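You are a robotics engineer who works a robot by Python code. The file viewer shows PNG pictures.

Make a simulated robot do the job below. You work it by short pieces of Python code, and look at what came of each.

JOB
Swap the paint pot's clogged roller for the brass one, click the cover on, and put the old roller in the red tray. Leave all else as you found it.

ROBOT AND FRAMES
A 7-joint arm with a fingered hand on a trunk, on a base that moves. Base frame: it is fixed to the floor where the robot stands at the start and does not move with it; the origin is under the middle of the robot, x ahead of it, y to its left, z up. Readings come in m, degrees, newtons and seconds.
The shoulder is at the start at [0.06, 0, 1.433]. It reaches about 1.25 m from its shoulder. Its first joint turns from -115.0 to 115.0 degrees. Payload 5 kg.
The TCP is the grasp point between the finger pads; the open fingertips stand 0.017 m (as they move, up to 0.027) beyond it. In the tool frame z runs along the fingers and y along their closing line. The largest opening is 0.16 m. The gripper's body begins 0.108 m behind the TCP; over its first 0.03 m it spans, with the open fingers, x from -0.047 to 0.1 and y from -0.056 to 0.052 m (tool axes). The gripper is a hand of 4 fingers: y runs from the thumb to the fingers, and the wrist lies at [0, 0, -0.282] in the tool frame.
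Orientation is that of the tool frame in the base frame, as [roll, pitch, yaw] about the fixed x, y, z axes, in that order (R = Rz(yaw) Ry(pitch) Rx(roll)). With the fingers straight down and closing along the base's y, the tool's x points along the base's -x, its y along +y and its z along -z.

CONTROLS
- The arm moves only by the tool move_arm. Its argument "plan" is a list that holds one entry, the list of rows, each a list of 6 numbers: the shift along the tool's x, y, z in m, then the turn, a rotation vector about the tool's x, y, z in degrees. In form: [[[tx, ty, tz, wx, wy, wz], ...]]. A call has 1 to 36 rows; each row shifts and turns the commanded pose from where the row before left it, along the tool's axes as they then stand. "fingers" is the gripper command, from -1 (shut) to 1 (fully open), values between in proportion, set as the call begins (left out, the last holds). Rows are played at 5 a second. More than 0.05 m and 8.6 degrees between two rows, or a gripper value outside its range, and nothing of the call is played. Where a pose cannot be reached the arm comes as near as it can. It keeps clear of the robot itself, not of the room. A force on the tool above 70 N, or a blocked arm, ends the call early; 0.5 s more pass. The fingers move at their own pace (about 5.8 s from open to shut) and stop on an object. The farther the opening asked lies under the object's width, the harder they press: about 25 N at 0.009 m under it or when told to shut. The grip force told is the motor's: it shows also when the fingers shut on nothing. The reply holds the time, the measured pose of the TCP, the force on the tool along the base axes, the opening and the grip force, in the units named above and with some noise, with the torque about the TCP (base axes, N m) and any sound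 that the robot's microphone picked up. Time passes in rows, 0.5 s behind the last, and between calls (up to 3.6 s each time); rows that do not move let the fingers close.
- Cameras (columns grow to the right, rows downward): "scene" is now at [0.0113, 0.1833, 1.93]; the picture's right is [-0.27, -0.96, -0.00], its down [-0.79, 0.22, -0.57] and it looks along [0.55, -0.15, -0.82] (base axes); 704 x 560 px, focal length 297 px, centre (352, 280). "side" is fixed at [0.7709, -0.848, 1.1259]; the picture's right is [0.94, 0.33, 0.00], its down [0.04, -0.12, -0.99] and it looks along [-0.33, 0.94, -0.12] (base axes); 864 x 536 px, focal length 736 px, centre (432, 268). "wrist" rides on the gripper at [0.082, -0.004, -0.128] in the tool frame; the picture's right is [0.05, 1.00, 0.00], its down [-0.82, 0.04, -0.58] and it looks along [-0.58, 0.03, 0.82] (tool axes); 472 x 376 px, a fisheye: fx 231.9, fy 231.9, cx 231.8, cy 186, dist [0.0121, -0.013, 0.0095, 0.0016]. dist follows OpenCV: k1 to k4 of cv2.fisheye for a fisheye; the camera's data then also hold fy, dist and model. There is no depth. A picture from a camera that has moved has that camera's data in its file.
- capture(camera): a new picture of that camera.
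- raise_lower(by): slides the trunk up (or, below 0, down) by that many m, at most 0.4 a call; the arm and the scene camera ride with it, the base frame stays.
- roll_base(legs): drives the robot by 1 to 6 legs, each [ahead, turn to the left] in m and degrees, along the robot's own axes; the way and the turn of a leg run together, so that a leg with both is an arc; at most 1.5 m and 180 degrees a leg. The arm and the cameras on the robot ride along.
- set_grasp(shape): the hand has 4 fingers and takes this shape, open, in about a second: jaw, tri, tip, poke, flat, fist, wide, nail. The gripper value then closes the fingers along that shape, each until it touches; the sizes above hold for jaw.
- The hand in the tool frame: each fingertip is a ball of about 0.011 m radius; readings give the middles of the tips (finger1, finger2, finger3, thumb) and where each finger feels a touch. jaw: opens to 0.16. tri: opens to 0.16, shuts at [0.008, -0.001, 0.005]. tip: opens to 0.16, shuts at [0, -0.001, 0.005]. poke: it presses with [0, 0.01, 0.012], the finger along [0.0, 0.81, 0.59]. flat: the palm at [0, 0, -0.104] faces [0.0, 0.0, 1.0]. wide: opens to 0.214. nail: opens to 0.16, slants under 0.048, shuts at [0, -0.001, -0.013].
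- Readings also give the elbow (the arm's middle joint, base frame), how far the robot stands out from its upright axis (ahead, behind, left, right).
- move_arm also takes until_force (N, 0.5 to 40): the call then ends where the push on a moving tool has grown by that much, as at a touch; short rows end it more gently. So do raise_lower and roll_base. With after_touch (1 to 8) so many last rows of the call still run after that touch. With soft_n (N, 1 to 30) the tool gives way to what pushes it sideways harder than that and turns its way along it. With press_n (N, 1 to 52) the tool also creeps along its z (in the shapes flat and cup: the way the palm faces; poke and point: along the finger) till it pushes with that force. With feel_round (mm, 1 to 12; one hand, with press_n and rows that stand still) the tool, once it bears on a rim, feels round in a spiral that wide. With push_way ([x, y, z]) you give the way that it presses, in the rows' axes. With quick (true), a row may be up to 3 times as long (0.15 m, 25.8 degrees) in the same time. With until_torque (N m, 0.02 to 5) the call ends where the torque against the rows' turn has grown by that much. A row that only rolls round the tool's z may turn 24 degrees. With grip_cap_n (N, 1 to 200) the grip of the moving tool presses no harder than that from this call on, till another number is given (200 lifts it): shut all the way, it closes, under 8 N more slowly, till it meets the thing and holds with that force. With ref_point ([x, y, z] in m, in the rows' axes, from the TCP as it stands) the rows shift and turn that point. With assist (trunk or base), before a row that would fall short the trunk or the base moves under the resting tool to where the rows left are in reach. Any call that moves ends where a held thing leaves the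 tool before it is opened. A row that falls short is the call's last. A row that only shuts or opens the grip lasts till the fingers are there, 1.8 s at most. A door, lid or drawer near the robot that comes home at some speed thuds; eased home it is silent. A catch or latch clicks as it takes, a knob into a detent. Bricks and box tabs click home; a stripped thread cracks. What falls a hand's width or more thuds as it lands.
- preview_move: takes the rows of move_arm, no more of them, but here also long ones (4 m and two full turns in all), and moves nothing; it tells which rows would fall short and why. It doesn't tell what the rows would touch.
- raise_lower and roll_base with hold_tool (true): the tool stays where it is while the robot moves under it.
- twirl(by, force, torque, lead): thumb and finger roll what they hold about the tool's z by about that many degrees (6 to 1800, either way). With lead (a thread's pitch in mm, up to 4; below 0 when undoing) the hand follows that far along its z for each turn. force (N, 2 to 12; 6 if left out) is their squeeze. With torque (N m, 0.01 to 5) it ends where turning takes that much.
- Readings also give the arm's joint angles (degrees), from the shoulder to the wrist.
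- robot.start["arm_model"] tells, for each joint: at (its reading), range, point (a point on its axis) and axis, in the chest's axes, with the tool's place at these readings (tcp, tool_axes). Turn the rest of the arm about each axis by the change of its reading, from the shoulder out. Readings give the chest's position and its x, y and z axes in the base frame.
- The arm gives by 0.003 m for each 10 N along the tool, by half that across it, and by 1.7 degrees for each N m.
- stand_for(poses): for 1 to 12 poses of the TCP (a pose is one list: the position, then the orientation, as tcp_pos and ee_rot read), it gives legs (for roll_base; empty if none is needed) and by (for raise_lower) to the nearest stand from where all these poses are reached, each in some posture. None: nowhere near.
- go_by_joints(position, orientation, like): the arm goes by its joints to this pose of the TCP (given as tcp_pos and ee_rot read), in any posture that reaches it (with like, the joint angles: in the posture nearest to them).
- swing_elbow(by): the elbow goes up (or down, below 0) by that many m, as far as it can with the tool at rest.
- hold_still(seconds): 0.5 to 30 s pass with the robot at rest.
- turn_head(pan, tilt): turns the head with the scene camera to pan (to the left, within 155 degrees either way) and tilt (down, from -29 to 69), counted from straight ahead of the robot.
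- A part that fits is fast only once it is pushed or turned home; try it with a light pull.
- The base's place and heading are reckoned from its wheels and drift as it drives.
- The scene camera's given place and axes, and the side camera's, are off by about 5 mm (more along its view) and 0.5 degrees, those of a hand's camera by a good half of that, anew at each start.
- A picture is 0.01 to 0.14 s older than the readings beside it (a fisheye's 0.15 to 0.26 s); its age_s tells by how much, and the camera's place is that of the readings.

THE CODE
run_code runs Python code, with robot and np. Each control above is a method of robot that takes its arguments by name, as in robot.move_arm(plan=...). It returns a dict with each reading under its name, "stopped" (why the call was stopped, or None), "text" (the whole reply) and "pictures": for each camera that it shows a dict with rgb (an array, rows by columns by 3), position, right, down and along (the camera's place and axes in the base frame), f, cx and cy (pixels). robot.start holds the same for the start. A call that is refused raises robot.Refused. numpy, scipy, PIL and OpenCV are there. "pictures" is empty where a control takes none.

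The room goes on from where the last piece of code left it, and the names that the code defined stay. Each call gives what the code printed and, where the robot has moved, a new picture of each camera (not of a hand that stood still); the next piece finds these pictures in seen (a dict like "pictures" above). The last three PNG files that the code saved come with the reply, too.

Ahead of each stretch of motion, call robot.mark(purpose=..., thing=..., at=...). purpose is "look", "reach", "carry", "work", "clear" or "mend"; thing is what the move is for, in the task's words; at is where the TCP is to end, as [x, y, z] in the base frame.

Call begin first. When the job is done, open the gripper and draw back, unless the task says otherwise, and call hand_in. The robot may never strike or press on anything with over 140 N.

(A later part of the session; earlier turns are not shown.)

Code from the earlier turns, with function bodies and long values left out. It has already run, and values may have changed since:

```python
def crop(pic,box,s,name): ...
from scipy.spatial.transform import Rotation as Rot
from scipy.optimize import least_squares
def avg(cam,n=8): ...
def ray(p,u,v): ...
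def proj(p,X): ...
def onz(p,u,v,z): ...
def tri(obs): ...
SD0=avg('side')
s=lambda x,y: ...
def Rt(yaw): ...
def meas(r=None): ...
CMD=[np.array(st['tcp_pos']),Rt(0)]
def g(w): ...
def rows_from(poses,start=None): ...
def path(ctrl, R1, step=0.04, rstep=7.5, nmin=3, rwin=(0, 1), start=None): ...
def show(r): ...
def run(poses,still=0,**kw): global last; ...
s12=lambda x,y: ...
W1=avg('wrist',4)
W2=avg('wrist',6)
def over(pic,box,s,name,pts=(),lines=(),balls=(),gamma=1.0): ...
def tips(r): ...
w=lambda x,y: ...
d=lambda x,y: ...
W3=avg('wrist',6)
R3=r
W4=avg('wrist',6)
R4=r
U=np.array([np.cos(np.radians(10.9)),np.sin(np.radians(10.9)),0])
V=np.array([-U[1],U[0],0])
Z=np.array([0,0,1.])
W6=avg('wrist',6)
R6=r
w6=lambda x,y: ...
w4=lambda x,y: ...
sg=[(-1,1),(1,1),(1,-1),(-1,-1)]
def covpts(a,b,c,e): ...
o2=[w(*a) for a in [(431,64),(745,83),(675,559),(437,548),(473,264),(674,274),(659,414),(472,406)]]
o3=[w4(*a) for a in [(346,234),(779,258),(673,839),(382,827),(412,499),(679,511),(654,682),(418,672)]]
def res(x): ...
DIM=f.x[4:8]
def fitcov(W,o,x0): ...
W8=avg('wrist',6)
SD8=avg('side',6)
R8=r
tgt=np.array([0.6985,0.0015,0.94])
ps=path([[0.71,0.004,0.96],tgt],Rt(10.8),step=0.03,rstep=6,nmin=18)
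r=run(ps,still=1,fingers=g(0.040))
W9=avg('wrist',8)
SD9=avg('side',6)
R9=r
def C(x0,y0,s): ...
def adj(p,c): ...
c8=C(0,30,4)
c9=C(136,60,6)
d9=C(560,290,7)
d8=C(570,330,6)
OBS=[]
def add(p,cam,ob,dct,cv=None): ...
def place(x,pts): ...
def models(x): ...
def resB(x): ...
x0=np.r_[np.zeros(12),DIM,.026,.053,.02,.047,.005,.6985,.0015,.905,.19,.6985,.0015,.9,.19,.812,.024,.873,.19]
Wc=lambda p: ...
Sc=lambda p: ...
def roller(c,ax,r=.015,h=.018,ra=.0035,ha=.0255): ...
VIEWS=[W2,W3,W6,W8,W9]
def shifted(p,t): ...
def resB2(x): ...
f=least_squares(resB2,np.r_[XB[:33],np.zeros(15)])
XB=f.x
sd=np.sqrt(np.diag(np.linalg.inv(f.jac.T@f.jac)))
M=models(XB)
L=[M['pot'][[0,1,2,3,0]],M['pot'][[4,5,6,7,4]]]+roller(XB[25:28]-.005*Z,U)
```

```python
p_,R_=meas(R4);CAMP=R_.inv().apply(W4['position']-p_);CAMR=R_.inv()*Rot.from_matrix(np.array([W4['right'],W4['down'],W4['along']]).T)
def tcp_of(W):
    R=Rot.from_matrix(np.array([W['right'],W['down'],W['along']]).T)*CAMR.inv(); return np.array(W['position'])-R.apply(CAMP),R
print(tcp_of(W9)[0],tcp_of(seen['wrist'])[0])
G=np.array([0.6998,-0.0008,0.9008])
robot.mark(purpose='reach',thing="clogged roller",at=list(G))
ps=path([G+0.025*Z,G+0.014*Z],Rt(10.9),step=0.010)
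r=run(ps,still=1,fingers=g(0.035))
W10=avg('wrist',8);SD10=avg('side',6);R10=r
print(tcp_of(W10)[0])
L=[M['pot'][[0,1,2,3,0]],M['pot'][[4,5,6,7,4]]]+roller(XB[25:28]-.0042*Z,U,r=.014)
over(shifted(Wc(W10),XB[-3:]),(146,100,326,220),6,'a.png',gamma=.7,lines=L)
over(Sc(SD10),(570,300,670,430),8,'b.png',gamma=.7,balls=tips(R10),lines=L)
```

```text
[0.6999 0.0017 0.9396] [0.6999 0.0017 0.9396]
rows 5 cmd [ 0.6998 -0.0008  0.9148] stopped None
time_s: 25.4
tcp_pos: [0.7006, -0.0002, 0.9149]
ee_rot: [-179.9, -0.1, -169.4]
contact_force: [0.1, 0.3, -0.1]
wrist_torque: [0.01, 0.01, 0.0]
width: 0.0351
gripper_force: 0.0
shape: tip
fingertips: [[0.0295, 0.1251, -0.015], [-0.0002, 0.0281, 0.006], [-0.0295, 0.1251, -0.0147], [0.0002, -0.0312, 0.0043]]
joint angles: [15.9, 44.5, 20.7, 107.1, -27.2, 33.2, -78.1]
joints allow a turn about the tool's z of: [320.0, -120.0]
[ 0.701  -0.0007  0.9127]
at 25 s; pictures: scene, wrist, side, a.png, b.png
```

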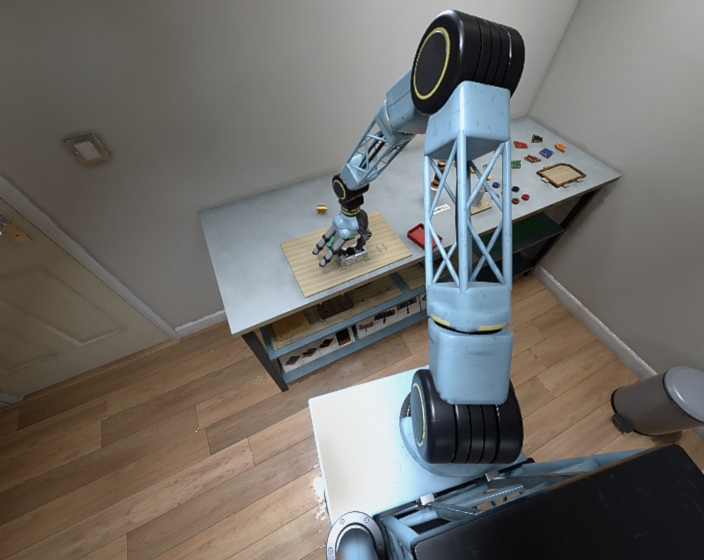

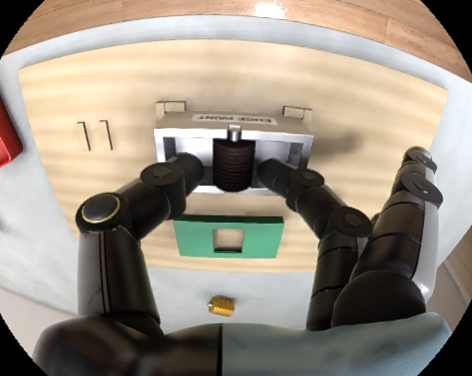

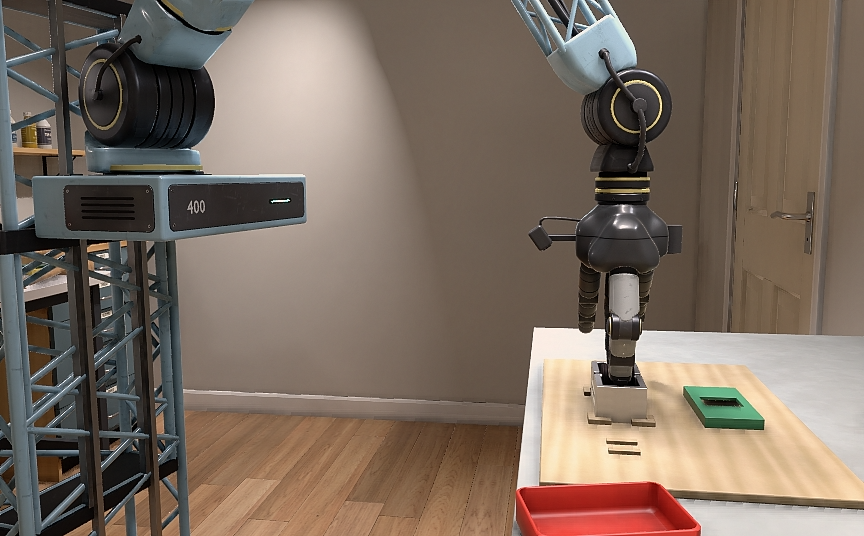

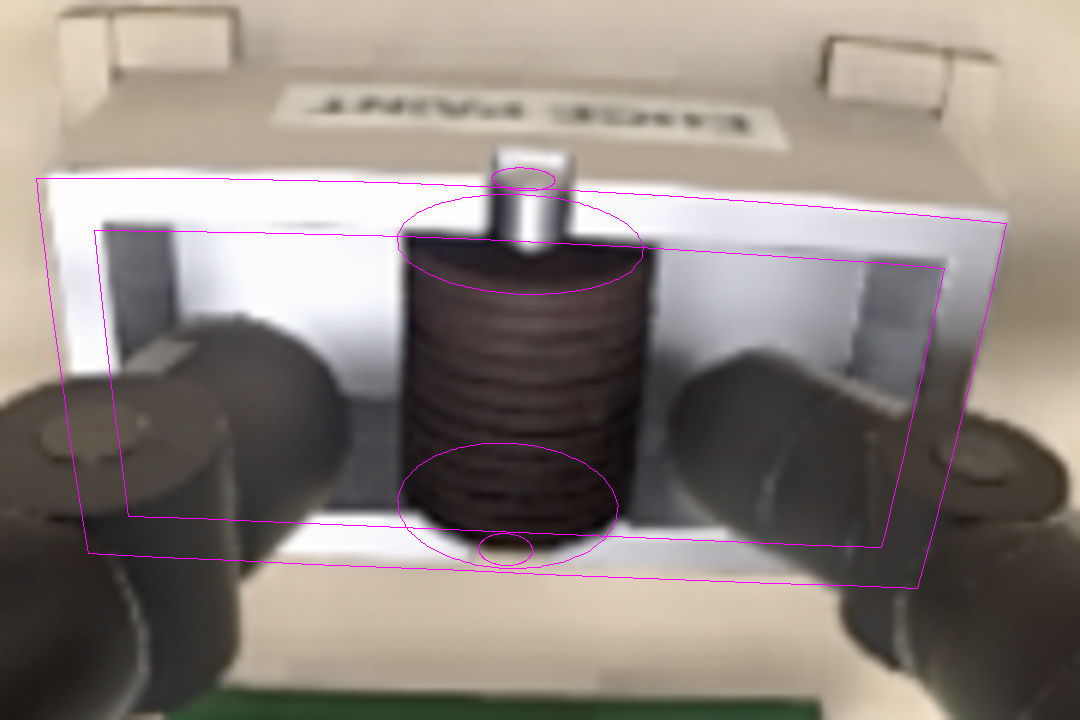

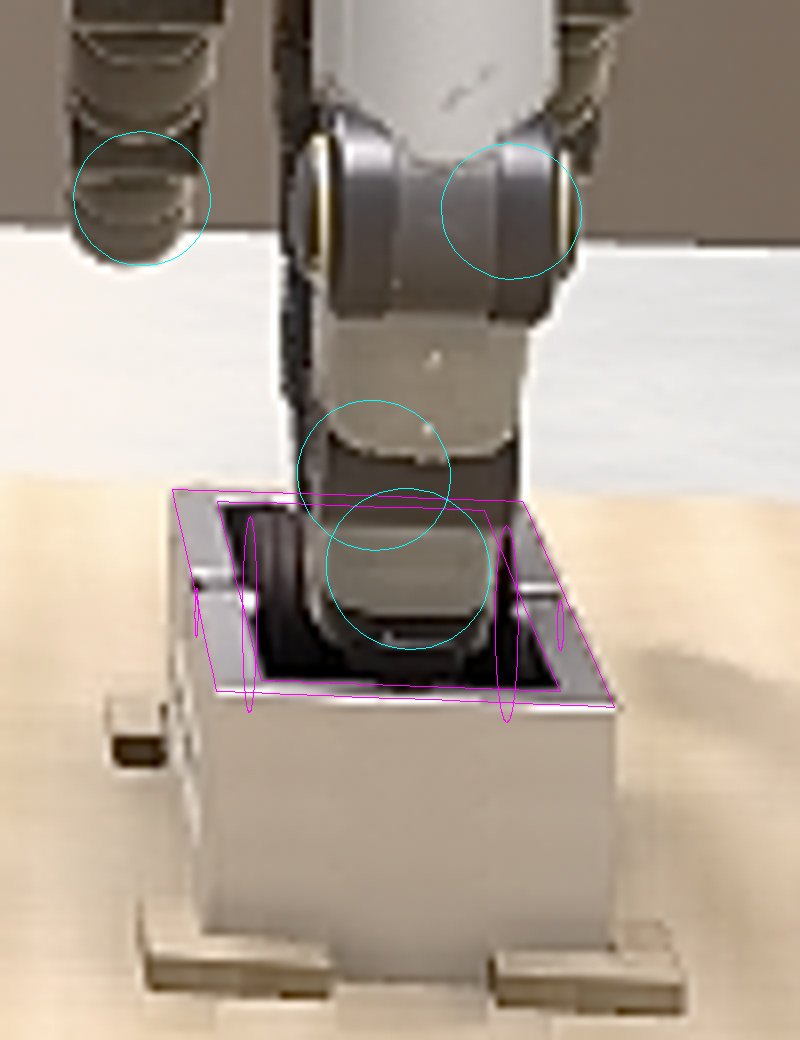

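```python
print(tcp_of(seen['wrist'])[0],seen['wrist']['age_s'], R10['pictures'].keys())
if 'wrist' in R10['pictures']: print(tcp_of(R10['pictures']['wrist'])[0])
for i in range(4):
    c=robot.capture(camera='wrist');q=c['pictures']['wrist'];print(tcp_of(q)[0],tcp_of(q)[1].as_euler('xyz',degrees=True),q['age_s'],[k for k in c])
W10b=avg('wrist',6)
print(np.abs(W10b['f32']-W10['f32']).mean())
over(shifted(Wc(W10b),XB[-3:]),(146,100,326,220),6,'a.png',gamma=.7,lines=L)
c10=C(146,100,6)
def fitpot(W,dct,cv):
    P_=models(XB)['pot']
    f=least_squares(lambda t:np.ravel([proj(Wc(W),P_[i]+t)[0]-cv(*a) for i,a in dct.items()]),np.zeros(3))
    p,R=tcp_of(W);print('pot',XB[25:28]+f.x,'in tool',R.inv().apply(XB[25:28]+f.x-p),f.fun.round(1));return XB[25:28]+f.x
fitpot(W10,{3:(45,169),0:(1008,215),7:(103,221),4:(950,260),11:(493,177),8:(573,181)},c10)
```

```text
[ 0.701  -0.0007  0.9127] 0.199 dict_keys([])
[ 0.701  -0.0007  0.9127] [-179.8388   -0.0285 -169.2614] 0.199 ['stopped', 'text', 'taken', 'pictures']
[ 0.701  -0.0007  0.9127] [-179.8388   -0.0285 -169.2614] 0.199 ['stopped', 'text', 'taken', 'pictures']
[ 0.701  -0.0007  0.9127] [-179.8388   -0.0285 -169.2614] 0.199 ['stopped', 'text', 'taken', 'pictures']
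[ 0.701  -0.0007  0.9127] [-179.8388   -0.0285 -169.2614] 0.199 ['stopped', 'text', 'taken', 'pictures']
2.0401673
pot [ 0.7    -0.0003  0.8988] in tool [0.0009 0.0006 0.0139] [ 0.2  0.1  0.4 -0.1  0.2 -0.  -0.2 -0.  -1.1 -0.   0.6  0. ]
at 25 s; pictures: a.png
```

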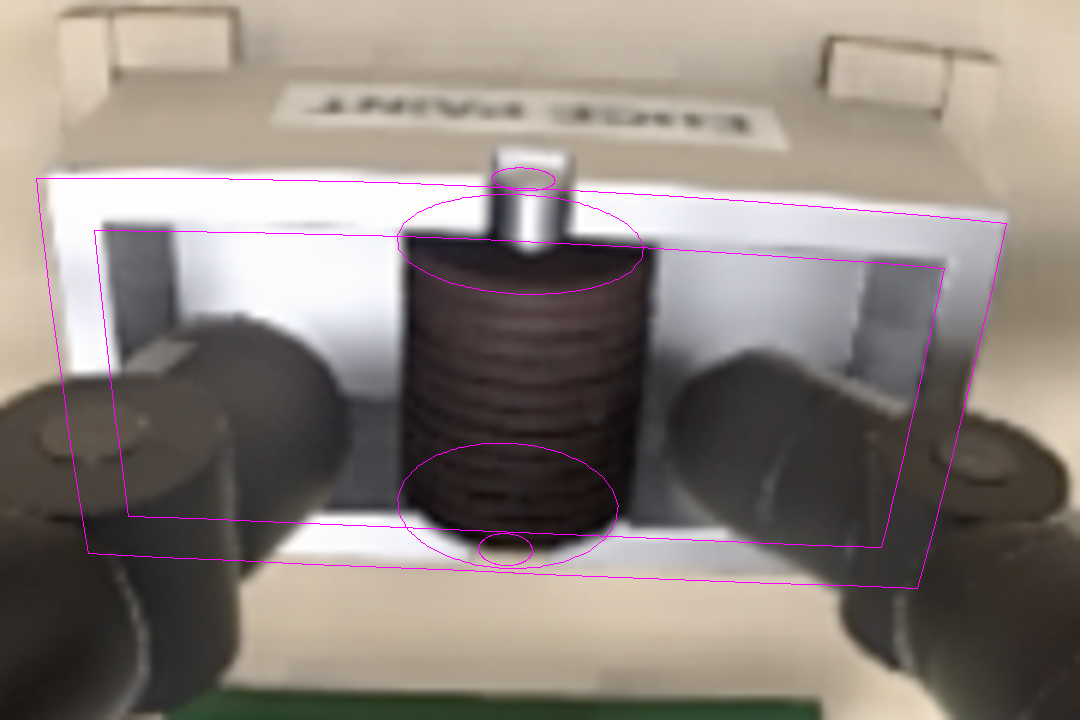

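```python
G=np.array([0.6988,0.0,0.9005])
robot.mark(purpose='reach',thing="clogged roller",at=list(G))
ps=path([G+0.008*Z,G],Rt(10.9),step=0.004)
r=run(ps,still=1,until_force=4)
W11=avg('wrist',8);SD11=avg('side',6);R11=r
print(tcp_of(W11)[0])
over(Wc(W11),(146,100,326,220),6,'a.png',gamma=.7,lines=L)
over(Sc(SD11),(570,300,670,430),8,'b.png',gamma=.7,balls=tips(R11),lines=L)
```

```text
rows 6 cmd [0.6988 0.     0.9005] stopped None
time_s: 26.8
tcp_pos: [0.7006, -0.0002, 0.9004]
ee_rot: [-179.9, 0.0, -169.4]
contact_force: [-0.9, 0.7, 0.0]
wrist_torque: [0.01, 0.0, 0.01]
width: 0.0351
gripper_force: 0.0
shape: tip
fingertips: [[0.0295, 0.1251, -0.015], [-0.0002, 0.0281, 0.006], [-0.0295, 0.1251, -0.0147], [0.0002, -0.0312, 0.0043]]
joint angles: [15.4, 45.7, 20.1, 107.1, -27.8, 32.0, -77.6]
joints allow a turn about the tool's z of: [320.0, -120.0]
[0.7001 0.0001 0.9003]
at 27 s; pictures: scene, wrist, side, a.png, b.png
```

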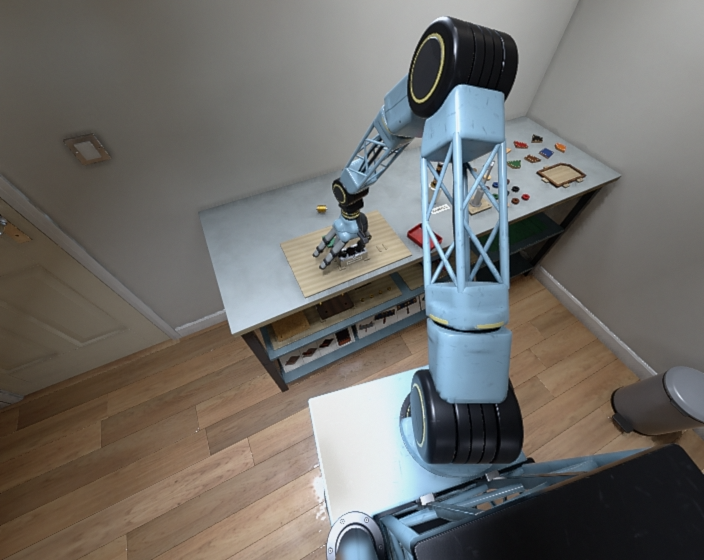

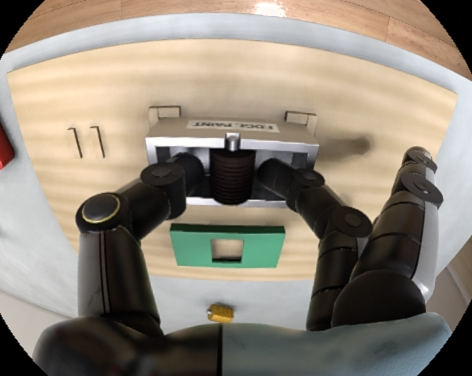

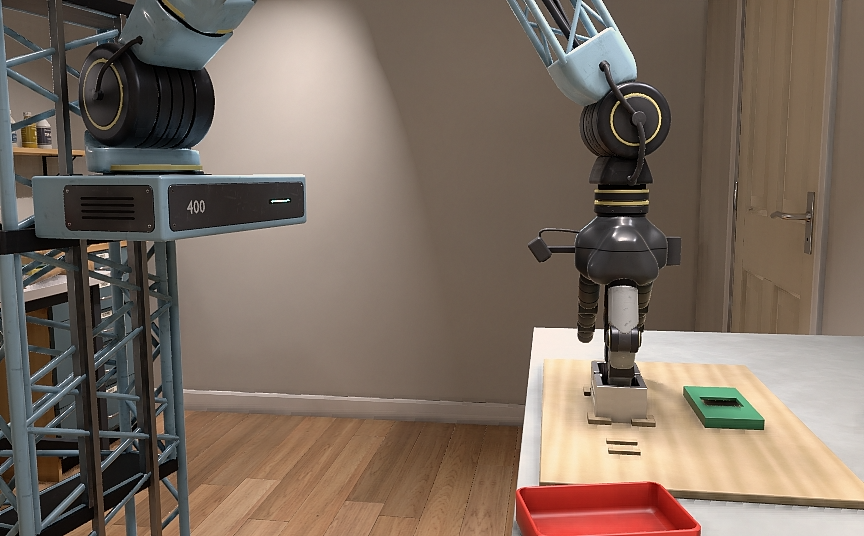

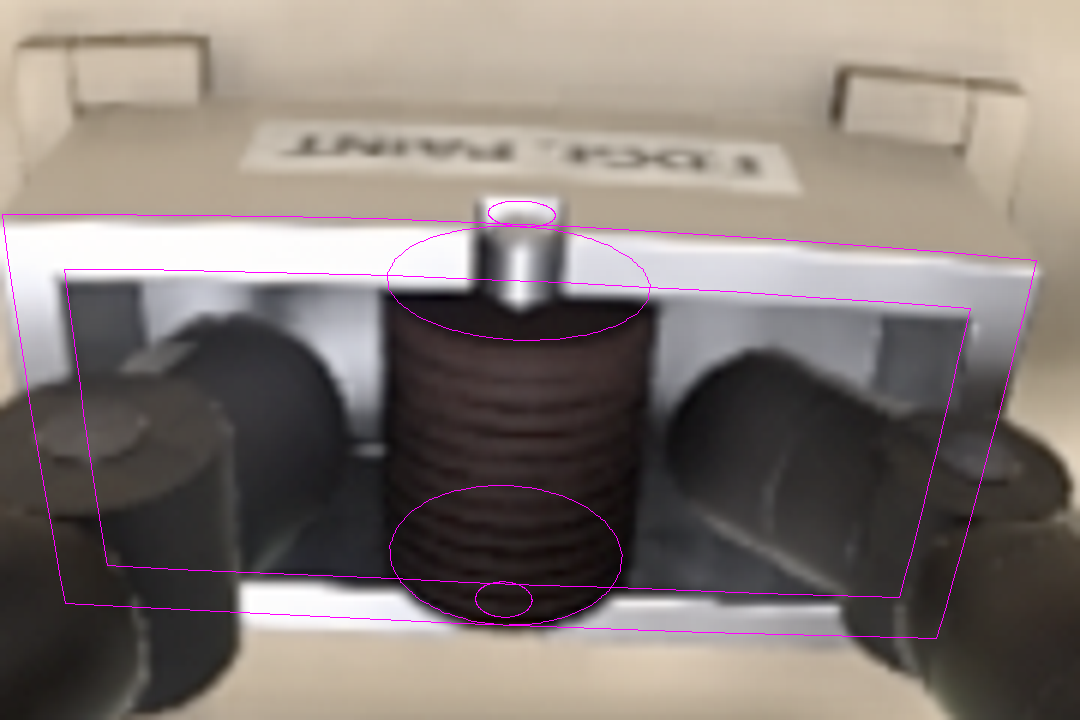

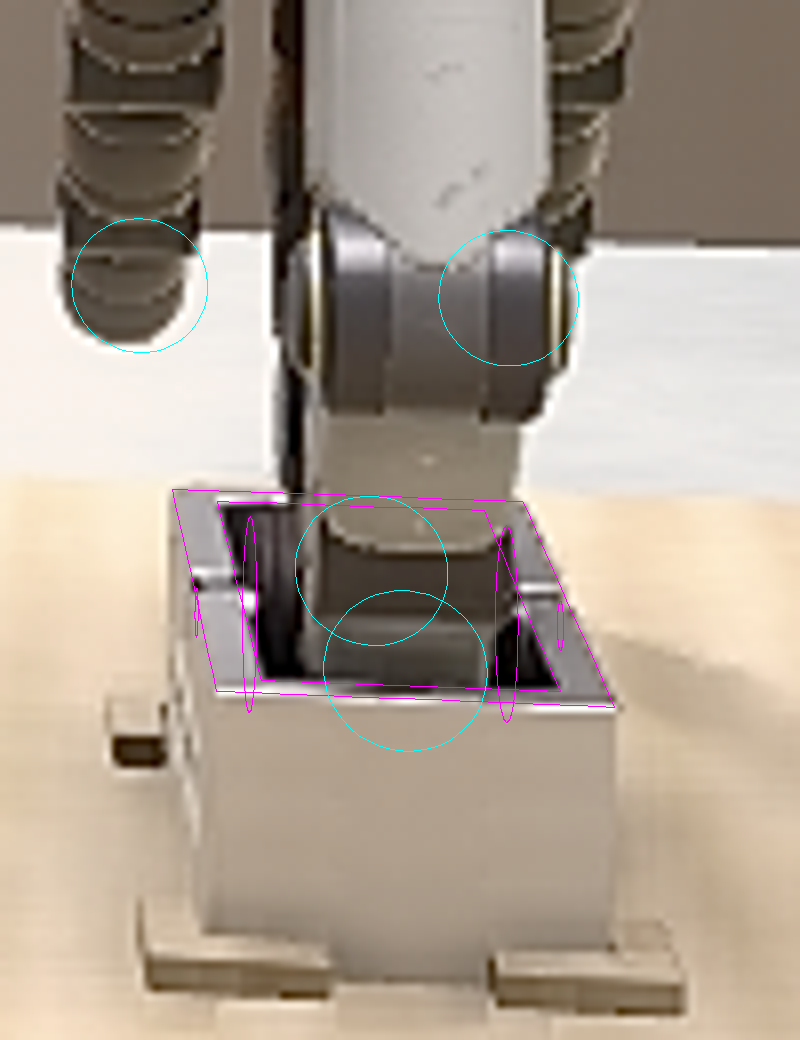

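```python
r=run([],still=3,fingers=g(0.018),grip_cap_n=10)
W12=avg('wrist',8);SD12=avg('side',6);R12=r
print(tcp_of(W12)[0])
over(Wc(W12),(146,100,326,220),6,'a.png',gamma=.7)
```

```text
rows 3 cmd [0.6988 0.     0.9005] stopped None
time_s: 28.5
tcp_pos: [0.6995, -0.0002, 0.9003]
ee_rot: [-179.8, 0.0, -169.4]
contact_force: [0.1, -0.7, 0.1]
mean force: [0.17, -0.58, 0.22]
wrist_torque: [-0.03, -0.04, -0.03]
width: 0.026
gripper_force: 9.6
shape: tip
fingertips: [[0.0301, 0.1041, 0.0011], [0.0006, 0.0234, 0.0056], [-0.03, 0.102, 0.0022], [0.0005, -0.0251, 0.0041]]
touch: [-, [-0.0004, 0.0145, 0.006], -, [-0.0008, -0.0153, 0.0043]]
joint angles: [15.3, 45.7, 20.0, 107.1, -27.8, 32.0, -77.5]
joints allow a turn about the tool's z of: [320.0, -120.0]
[0.6993 0.0009 0.8986]
at 29 s; pictures: scene, wrist, side, a.png
```

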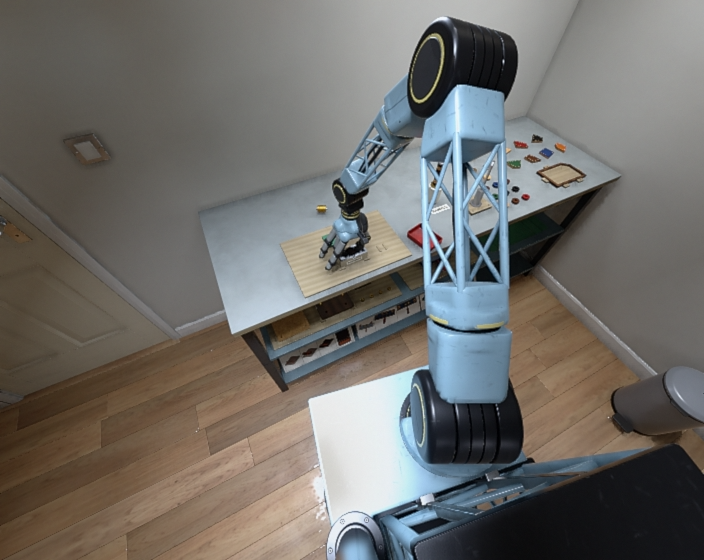

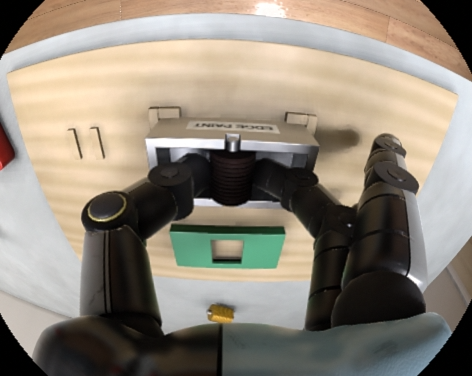

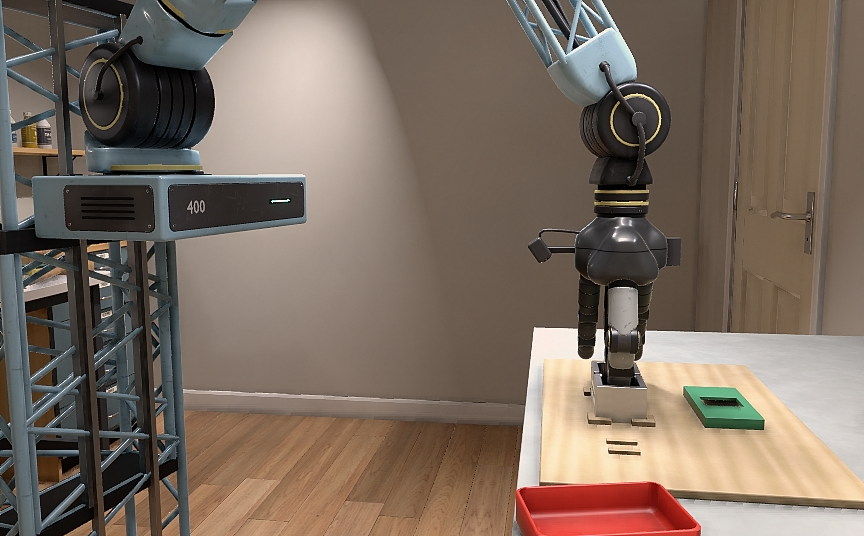

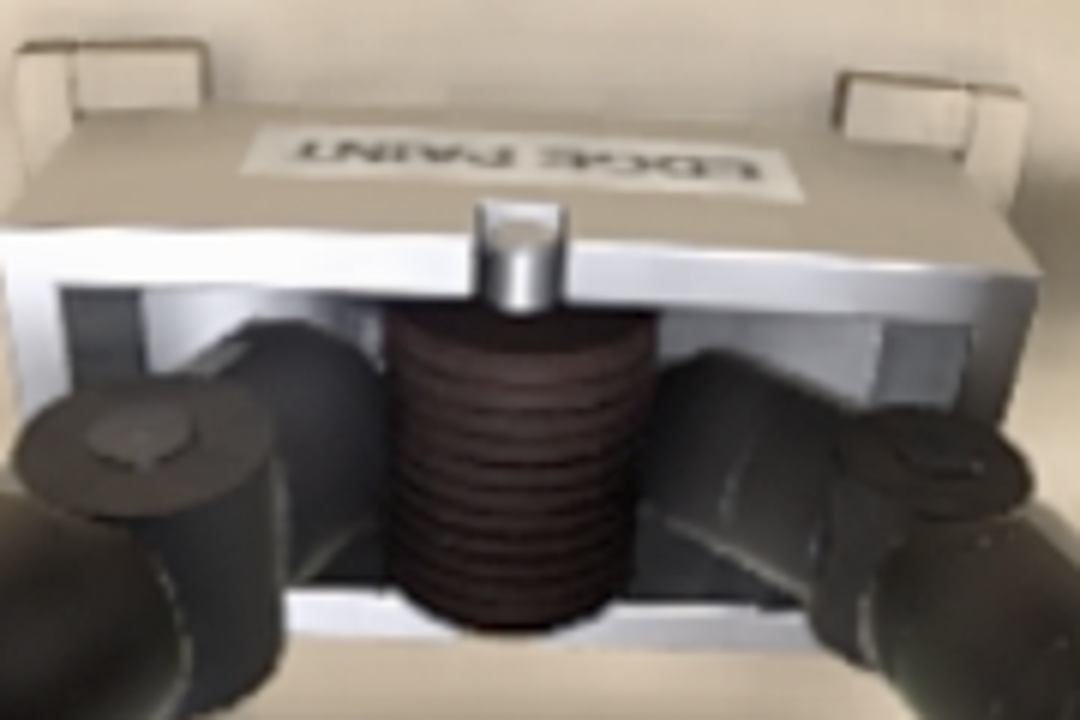

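```python
print(tri([(Wc(W2),*w(297,895)),(Sc(SD0),514.5,487)]),tri([(Wc(W2),*w(567,878)),(Sc(SD0),656,481)]),tri([(Wc(W2),*w(588,965)),(Sc(SD0),703,528)]))
for zz in (0.875,):
    T_=np.array([onz(Wc(W2),*w(*a),zz) for a in [(297,895),(567,878),(588,965),(355,980)]]);print(T_,T_.mean(0))
    T_=np.array([onz(Wc(W1),*a,zz) for a in [(241,238),(286,227),(297,263),(259,273)]]);print(T_,T_.mean(0))
GOLD=CMD[0].copy()
robot.mark(purpose='carry',thing="clogged roller",at=[0.712,-0.302,0.877])
ps=[(GOLD+z*Z,Rt(10.9)) for z in (0.002,0.005,0.009,0.014,0.020,0.027,0.033)]
r=run(ps,still=2)
W13=avg('wrist',8);SD13=avg('side',6);R13=r
print(tcp_of(W13)[0])
over(Wc(W13),(146,80,326,220),6,'a.png',gamma=.7)
over(Sc(SD13),(570,300,670,430),8,'b.png',gamma=.7)
```

```text
(array([ 0.6505, -0.2929,  0.8769]), [array([-0.7,  0.1]), array([1.6, 0.6])]) (array([ 0.7584, -0.2409,  0.8768]), [array([-1.6, -0.4]), array([ 3.3, -0.4])]) (array([ 0.7916, -0.3172,  0.8775]), [array([0.1, 0. ]), array([-0.3,  0. ])])
[[ 0.6515 -0.2955  0.875 ]
 [ 0.7619 -0.2442  0.875 ]
 [ 0.7928 -0.3221  0.875 ]
 [ 0.6842 -0.3765  0.875 ]] [ 0.7226 -0.3095  0.875 ]
[[ 0.6793 -0.3682  0.875 ]
 [ 0.6478 -0.2902  0.875 ]
 [ 0.7578 -0.2414  0.875 ]
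 [ 0.7951 -0.3191  0.875 ]] [ 0.72   -0.3047  0.875 ]
rows 9 cmd [0.6988 0.     0.9335] stopped None
time_s: 30.4
tcp_pos: [0.6995, 0.0012, 0.9336]
ee_rot: [-179.9, 0.0, -169.4]
contact_force: [0.7, -0.5, -2.2]
mean force: [-0.5, 0.42, -2.28]
wrist_torque: [0.0, 0.0, 0.01]
width: 0.0256
gripper_force: 10.3
shape: tip
fingertips: [[0.0301, 0.1041, 0.0011], [0.0006, 0.0234, 0.0056], [-0.0304, 0.0989, 0.0036], [0.0005, -0.0251, 0.0041]]
touch: [-, [0.0007, 0.0145, 0.0063], -, [0.0001, -0.0144, 0.0043]]
joint angles: [16.6, 42.8, 21.7, 107.4, -26.5, 34.7, -78.6]
joints allow a turn about the tool's z of: [320.0, -120.0]
[0.699  0.0018 0.9325]
at 30 s; pictures: scene, wrist, side, a.png, b.png
```

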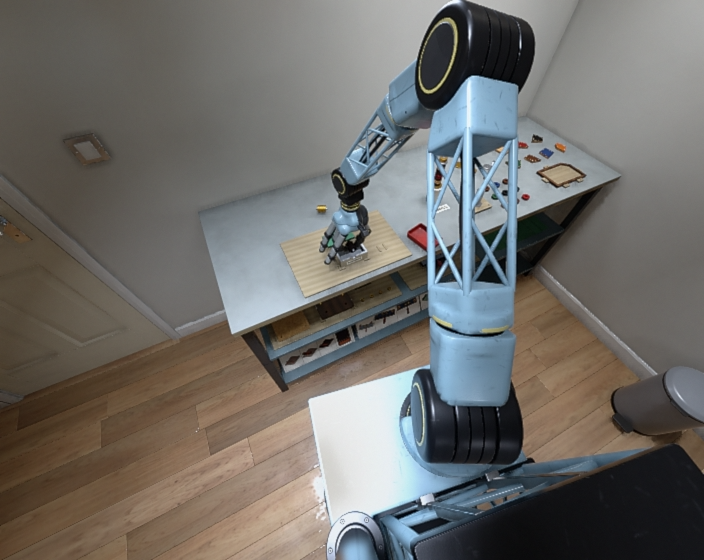

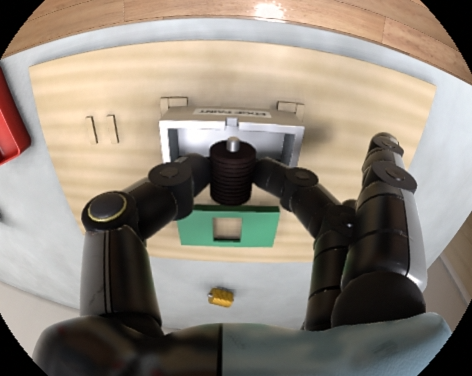

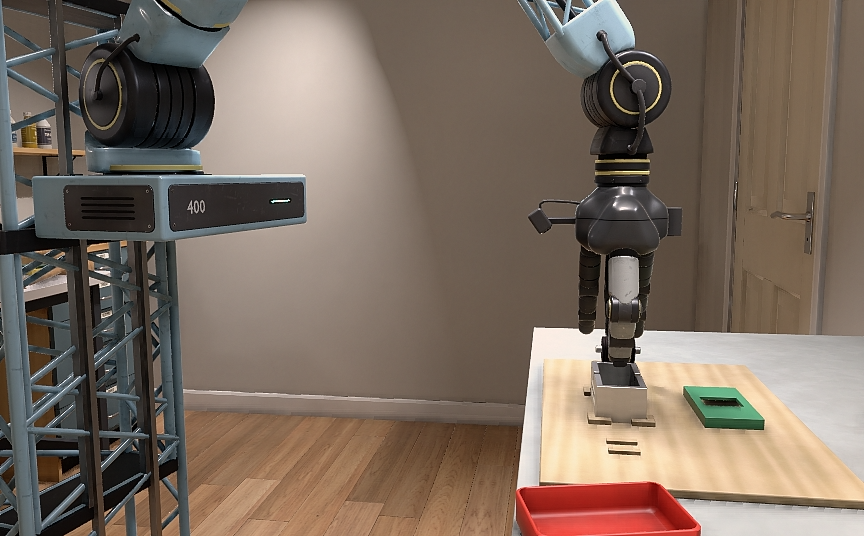

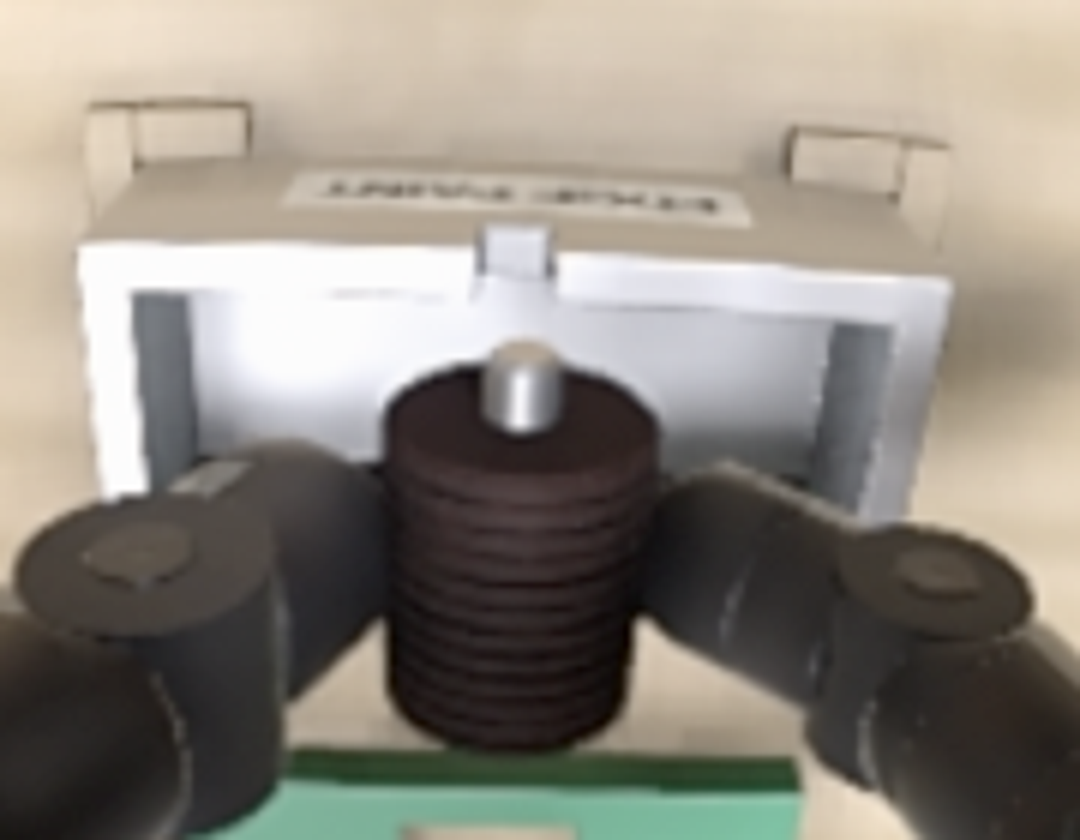

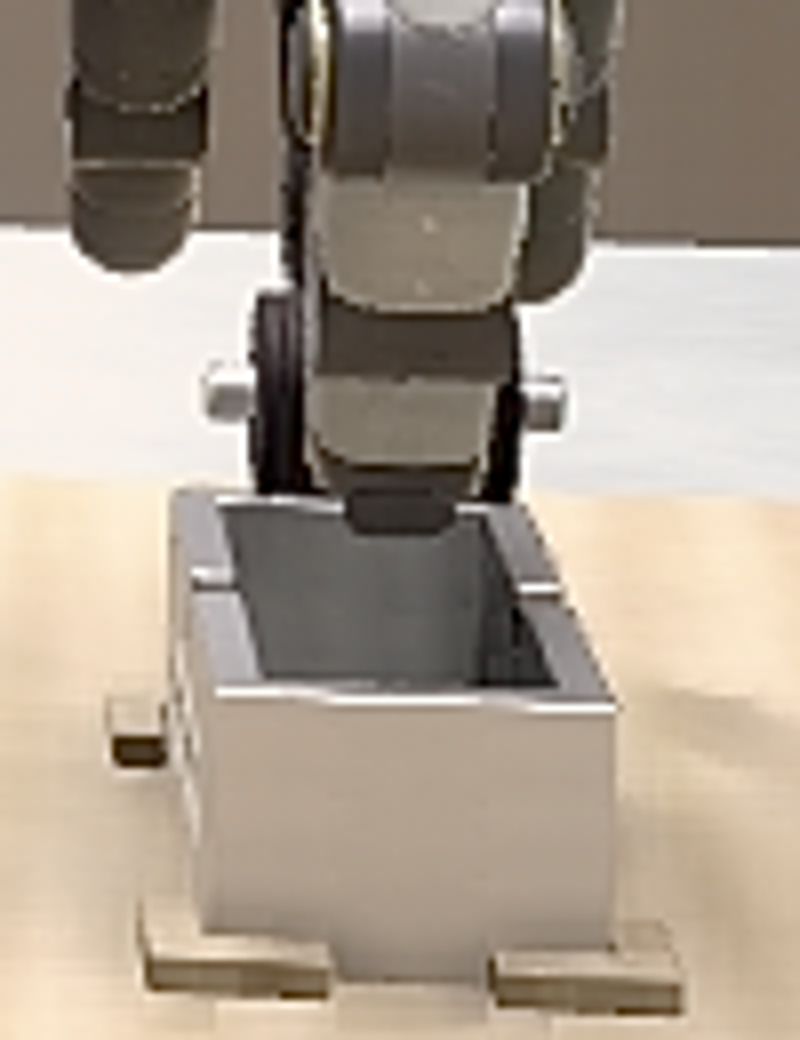

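```python
TR=np.array([0.720,-0.304,0.888])
ps=path([GOLD+0.06*Z,TR+0.09*Z+0.03*V,TR+0.07*Z,TR],Rt(-65.5),step=0.035,rstep=7,rwin=(0.08,0.85))
print(np.array([p for p,_ in ps]))
r=run(ps,still=1)
W14=avg('wrist',4);SD14=avg('side',2);R14=r
over(Wc(W14),(96,60,376,280),4,'a.png',gamma=.8)
```

```text
[[ 0.6988 -0.0008  0.9359]
 [ 0.6992 -0.007   0.9405]
 [ 0.6999 -0.0191  0.9451]
 [ 0.7009 -0.0367  0.9494]
 [ 0.7023 -0.0594  0.9534]
 [ 0.7038 -0.0838  0.9565]
 [ 0.7053 -0.1083  0.9587]
 [ 0.7069 -0.1328  0.9602]
 [ 0.7085 -0.1574  0.961 ]
 [ 0.7101 -0.182   0.9608]
 [ 0.7118 -0.2065  0.9597]
 [ 0.7136 -0.2309  0.957 ]
 [ 0.7154 -0.255   0.952 ]
 [ 0.7173 -0.2777  0.943 ]
 [ 0.7189 -0.2949  0.9278]
 [ 0.7197 -0.3019  0.9112]
 [ 0.7199 -0.3037  0.8984]
 [ 0.72   -0.304   0.8906]
 [ 0.72   -0.304   0.888 ]]
rows 20 cmd [ 0.72  -0.304  0.888] stopped None
time_s: 34.5
tcp_pos: [0.72, -0.3033, 0.8877]
ee_rot: [179.8, 0.2, 114.3]
contact_force: [0.1, -0.8, -2.0]
wrist_torque: [0.02, -0.02, 0.0]
width: 0.0256
gripper_force: 10.0
shape: tip
fingertips: [[0.0301, 0.1041, 0.0011], [0.0006, 0.0234, 0.0056], [-0.0304, 0.0989, 0.0036], [0.0005, -0.0251, 0.0041]]
touch: [-, [-0.0003, 0.0155, 0.0055], -, [0.0003, -0.0153, 0.004]]
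joint angles: [28.1, 51.1, 4.9, 92.3, -6.3, 36.6, -44.4]
joints allow a turn about the tool's z of: [260.0, -160.0]
at 35 s; pictures: scene, wrist, side, a.png
```

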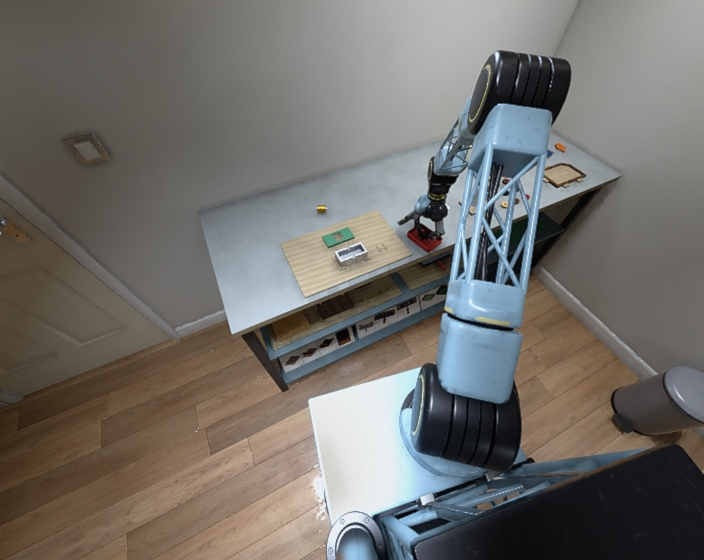

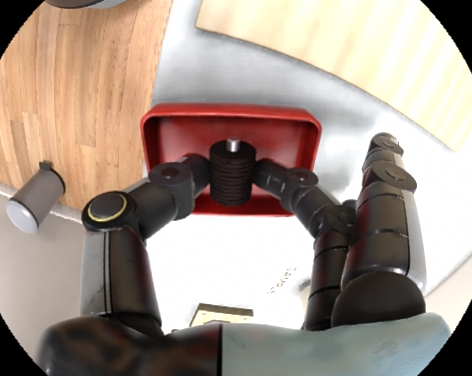

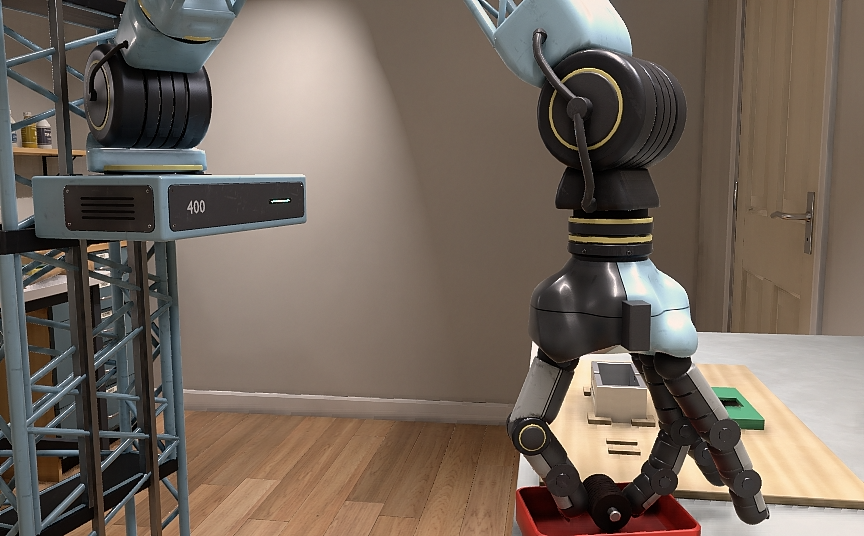

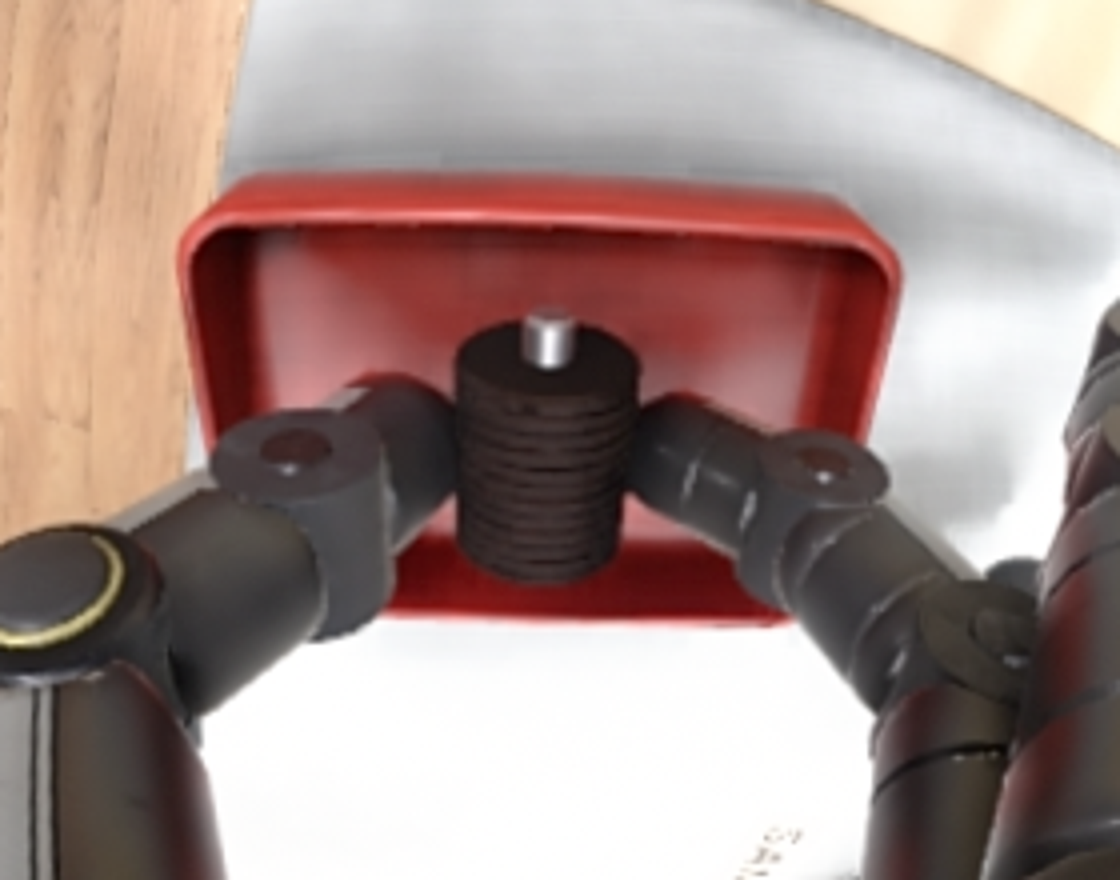

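```python
ps=[(TR-z*Z,Rt(-65.5)) for z in (0.003,0.006,0.0085,0.0105,0.012,0.0135,0.015,0.0165,0.018)]
r=run(ps,until_force=2.5)
SD15=avg('side',2);over(SD15,(500,400,790,536),4,'a.png',gamma=.8)
# brass roller from earlier wrist pictures
over(W6,(395,150,455,220),14,'b.png')
over(W12,(195,295,245,330),18,'c.png')
```

```text
rows 9 cmd [ 0.7196 -0.3039  0.8757] stopped stopped in row 8: the force on the tool changed by as much as was asked; the commanded pose now lies on the row's line, as far along as the tool got
time_s: 36.6
tcp_pos: [0.7196, -0.3039, 0.8757]
ee_rot: [179.8, 0.2, 114.3]
contact_force: [-0.6, 0.3, -0.9]
wrist_torque: [0.03, 0.01, -0.01]
width: 0.0256
gripper_force: 9.7
shape: tip
fingertips: [[0.0301, 0.1041, 0.0011], [0.0006, 0.0234, 0.0056], [-0.0304, 0.0989, 0.0036], [0.0005, -0.0251, 0.0041]]
touch: [-, [-0.0001, 0.0147, 0.0061], -, [0.0002, -0.0153, 0.0043]]
joint angles: [28.1, 52.2, 4.8, 92.2, -6.4, 35.6, -44.4]
joints allow a turn about the tool's z of: [260.0, -160.0]
stopped in row 8: the force on the tool changed by as much as was asked; the commanded pose now lies on the row's line, as far along as the tool got
at 37 s; pictures: scene, wrist, side, a.png, b.png, c.png
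```

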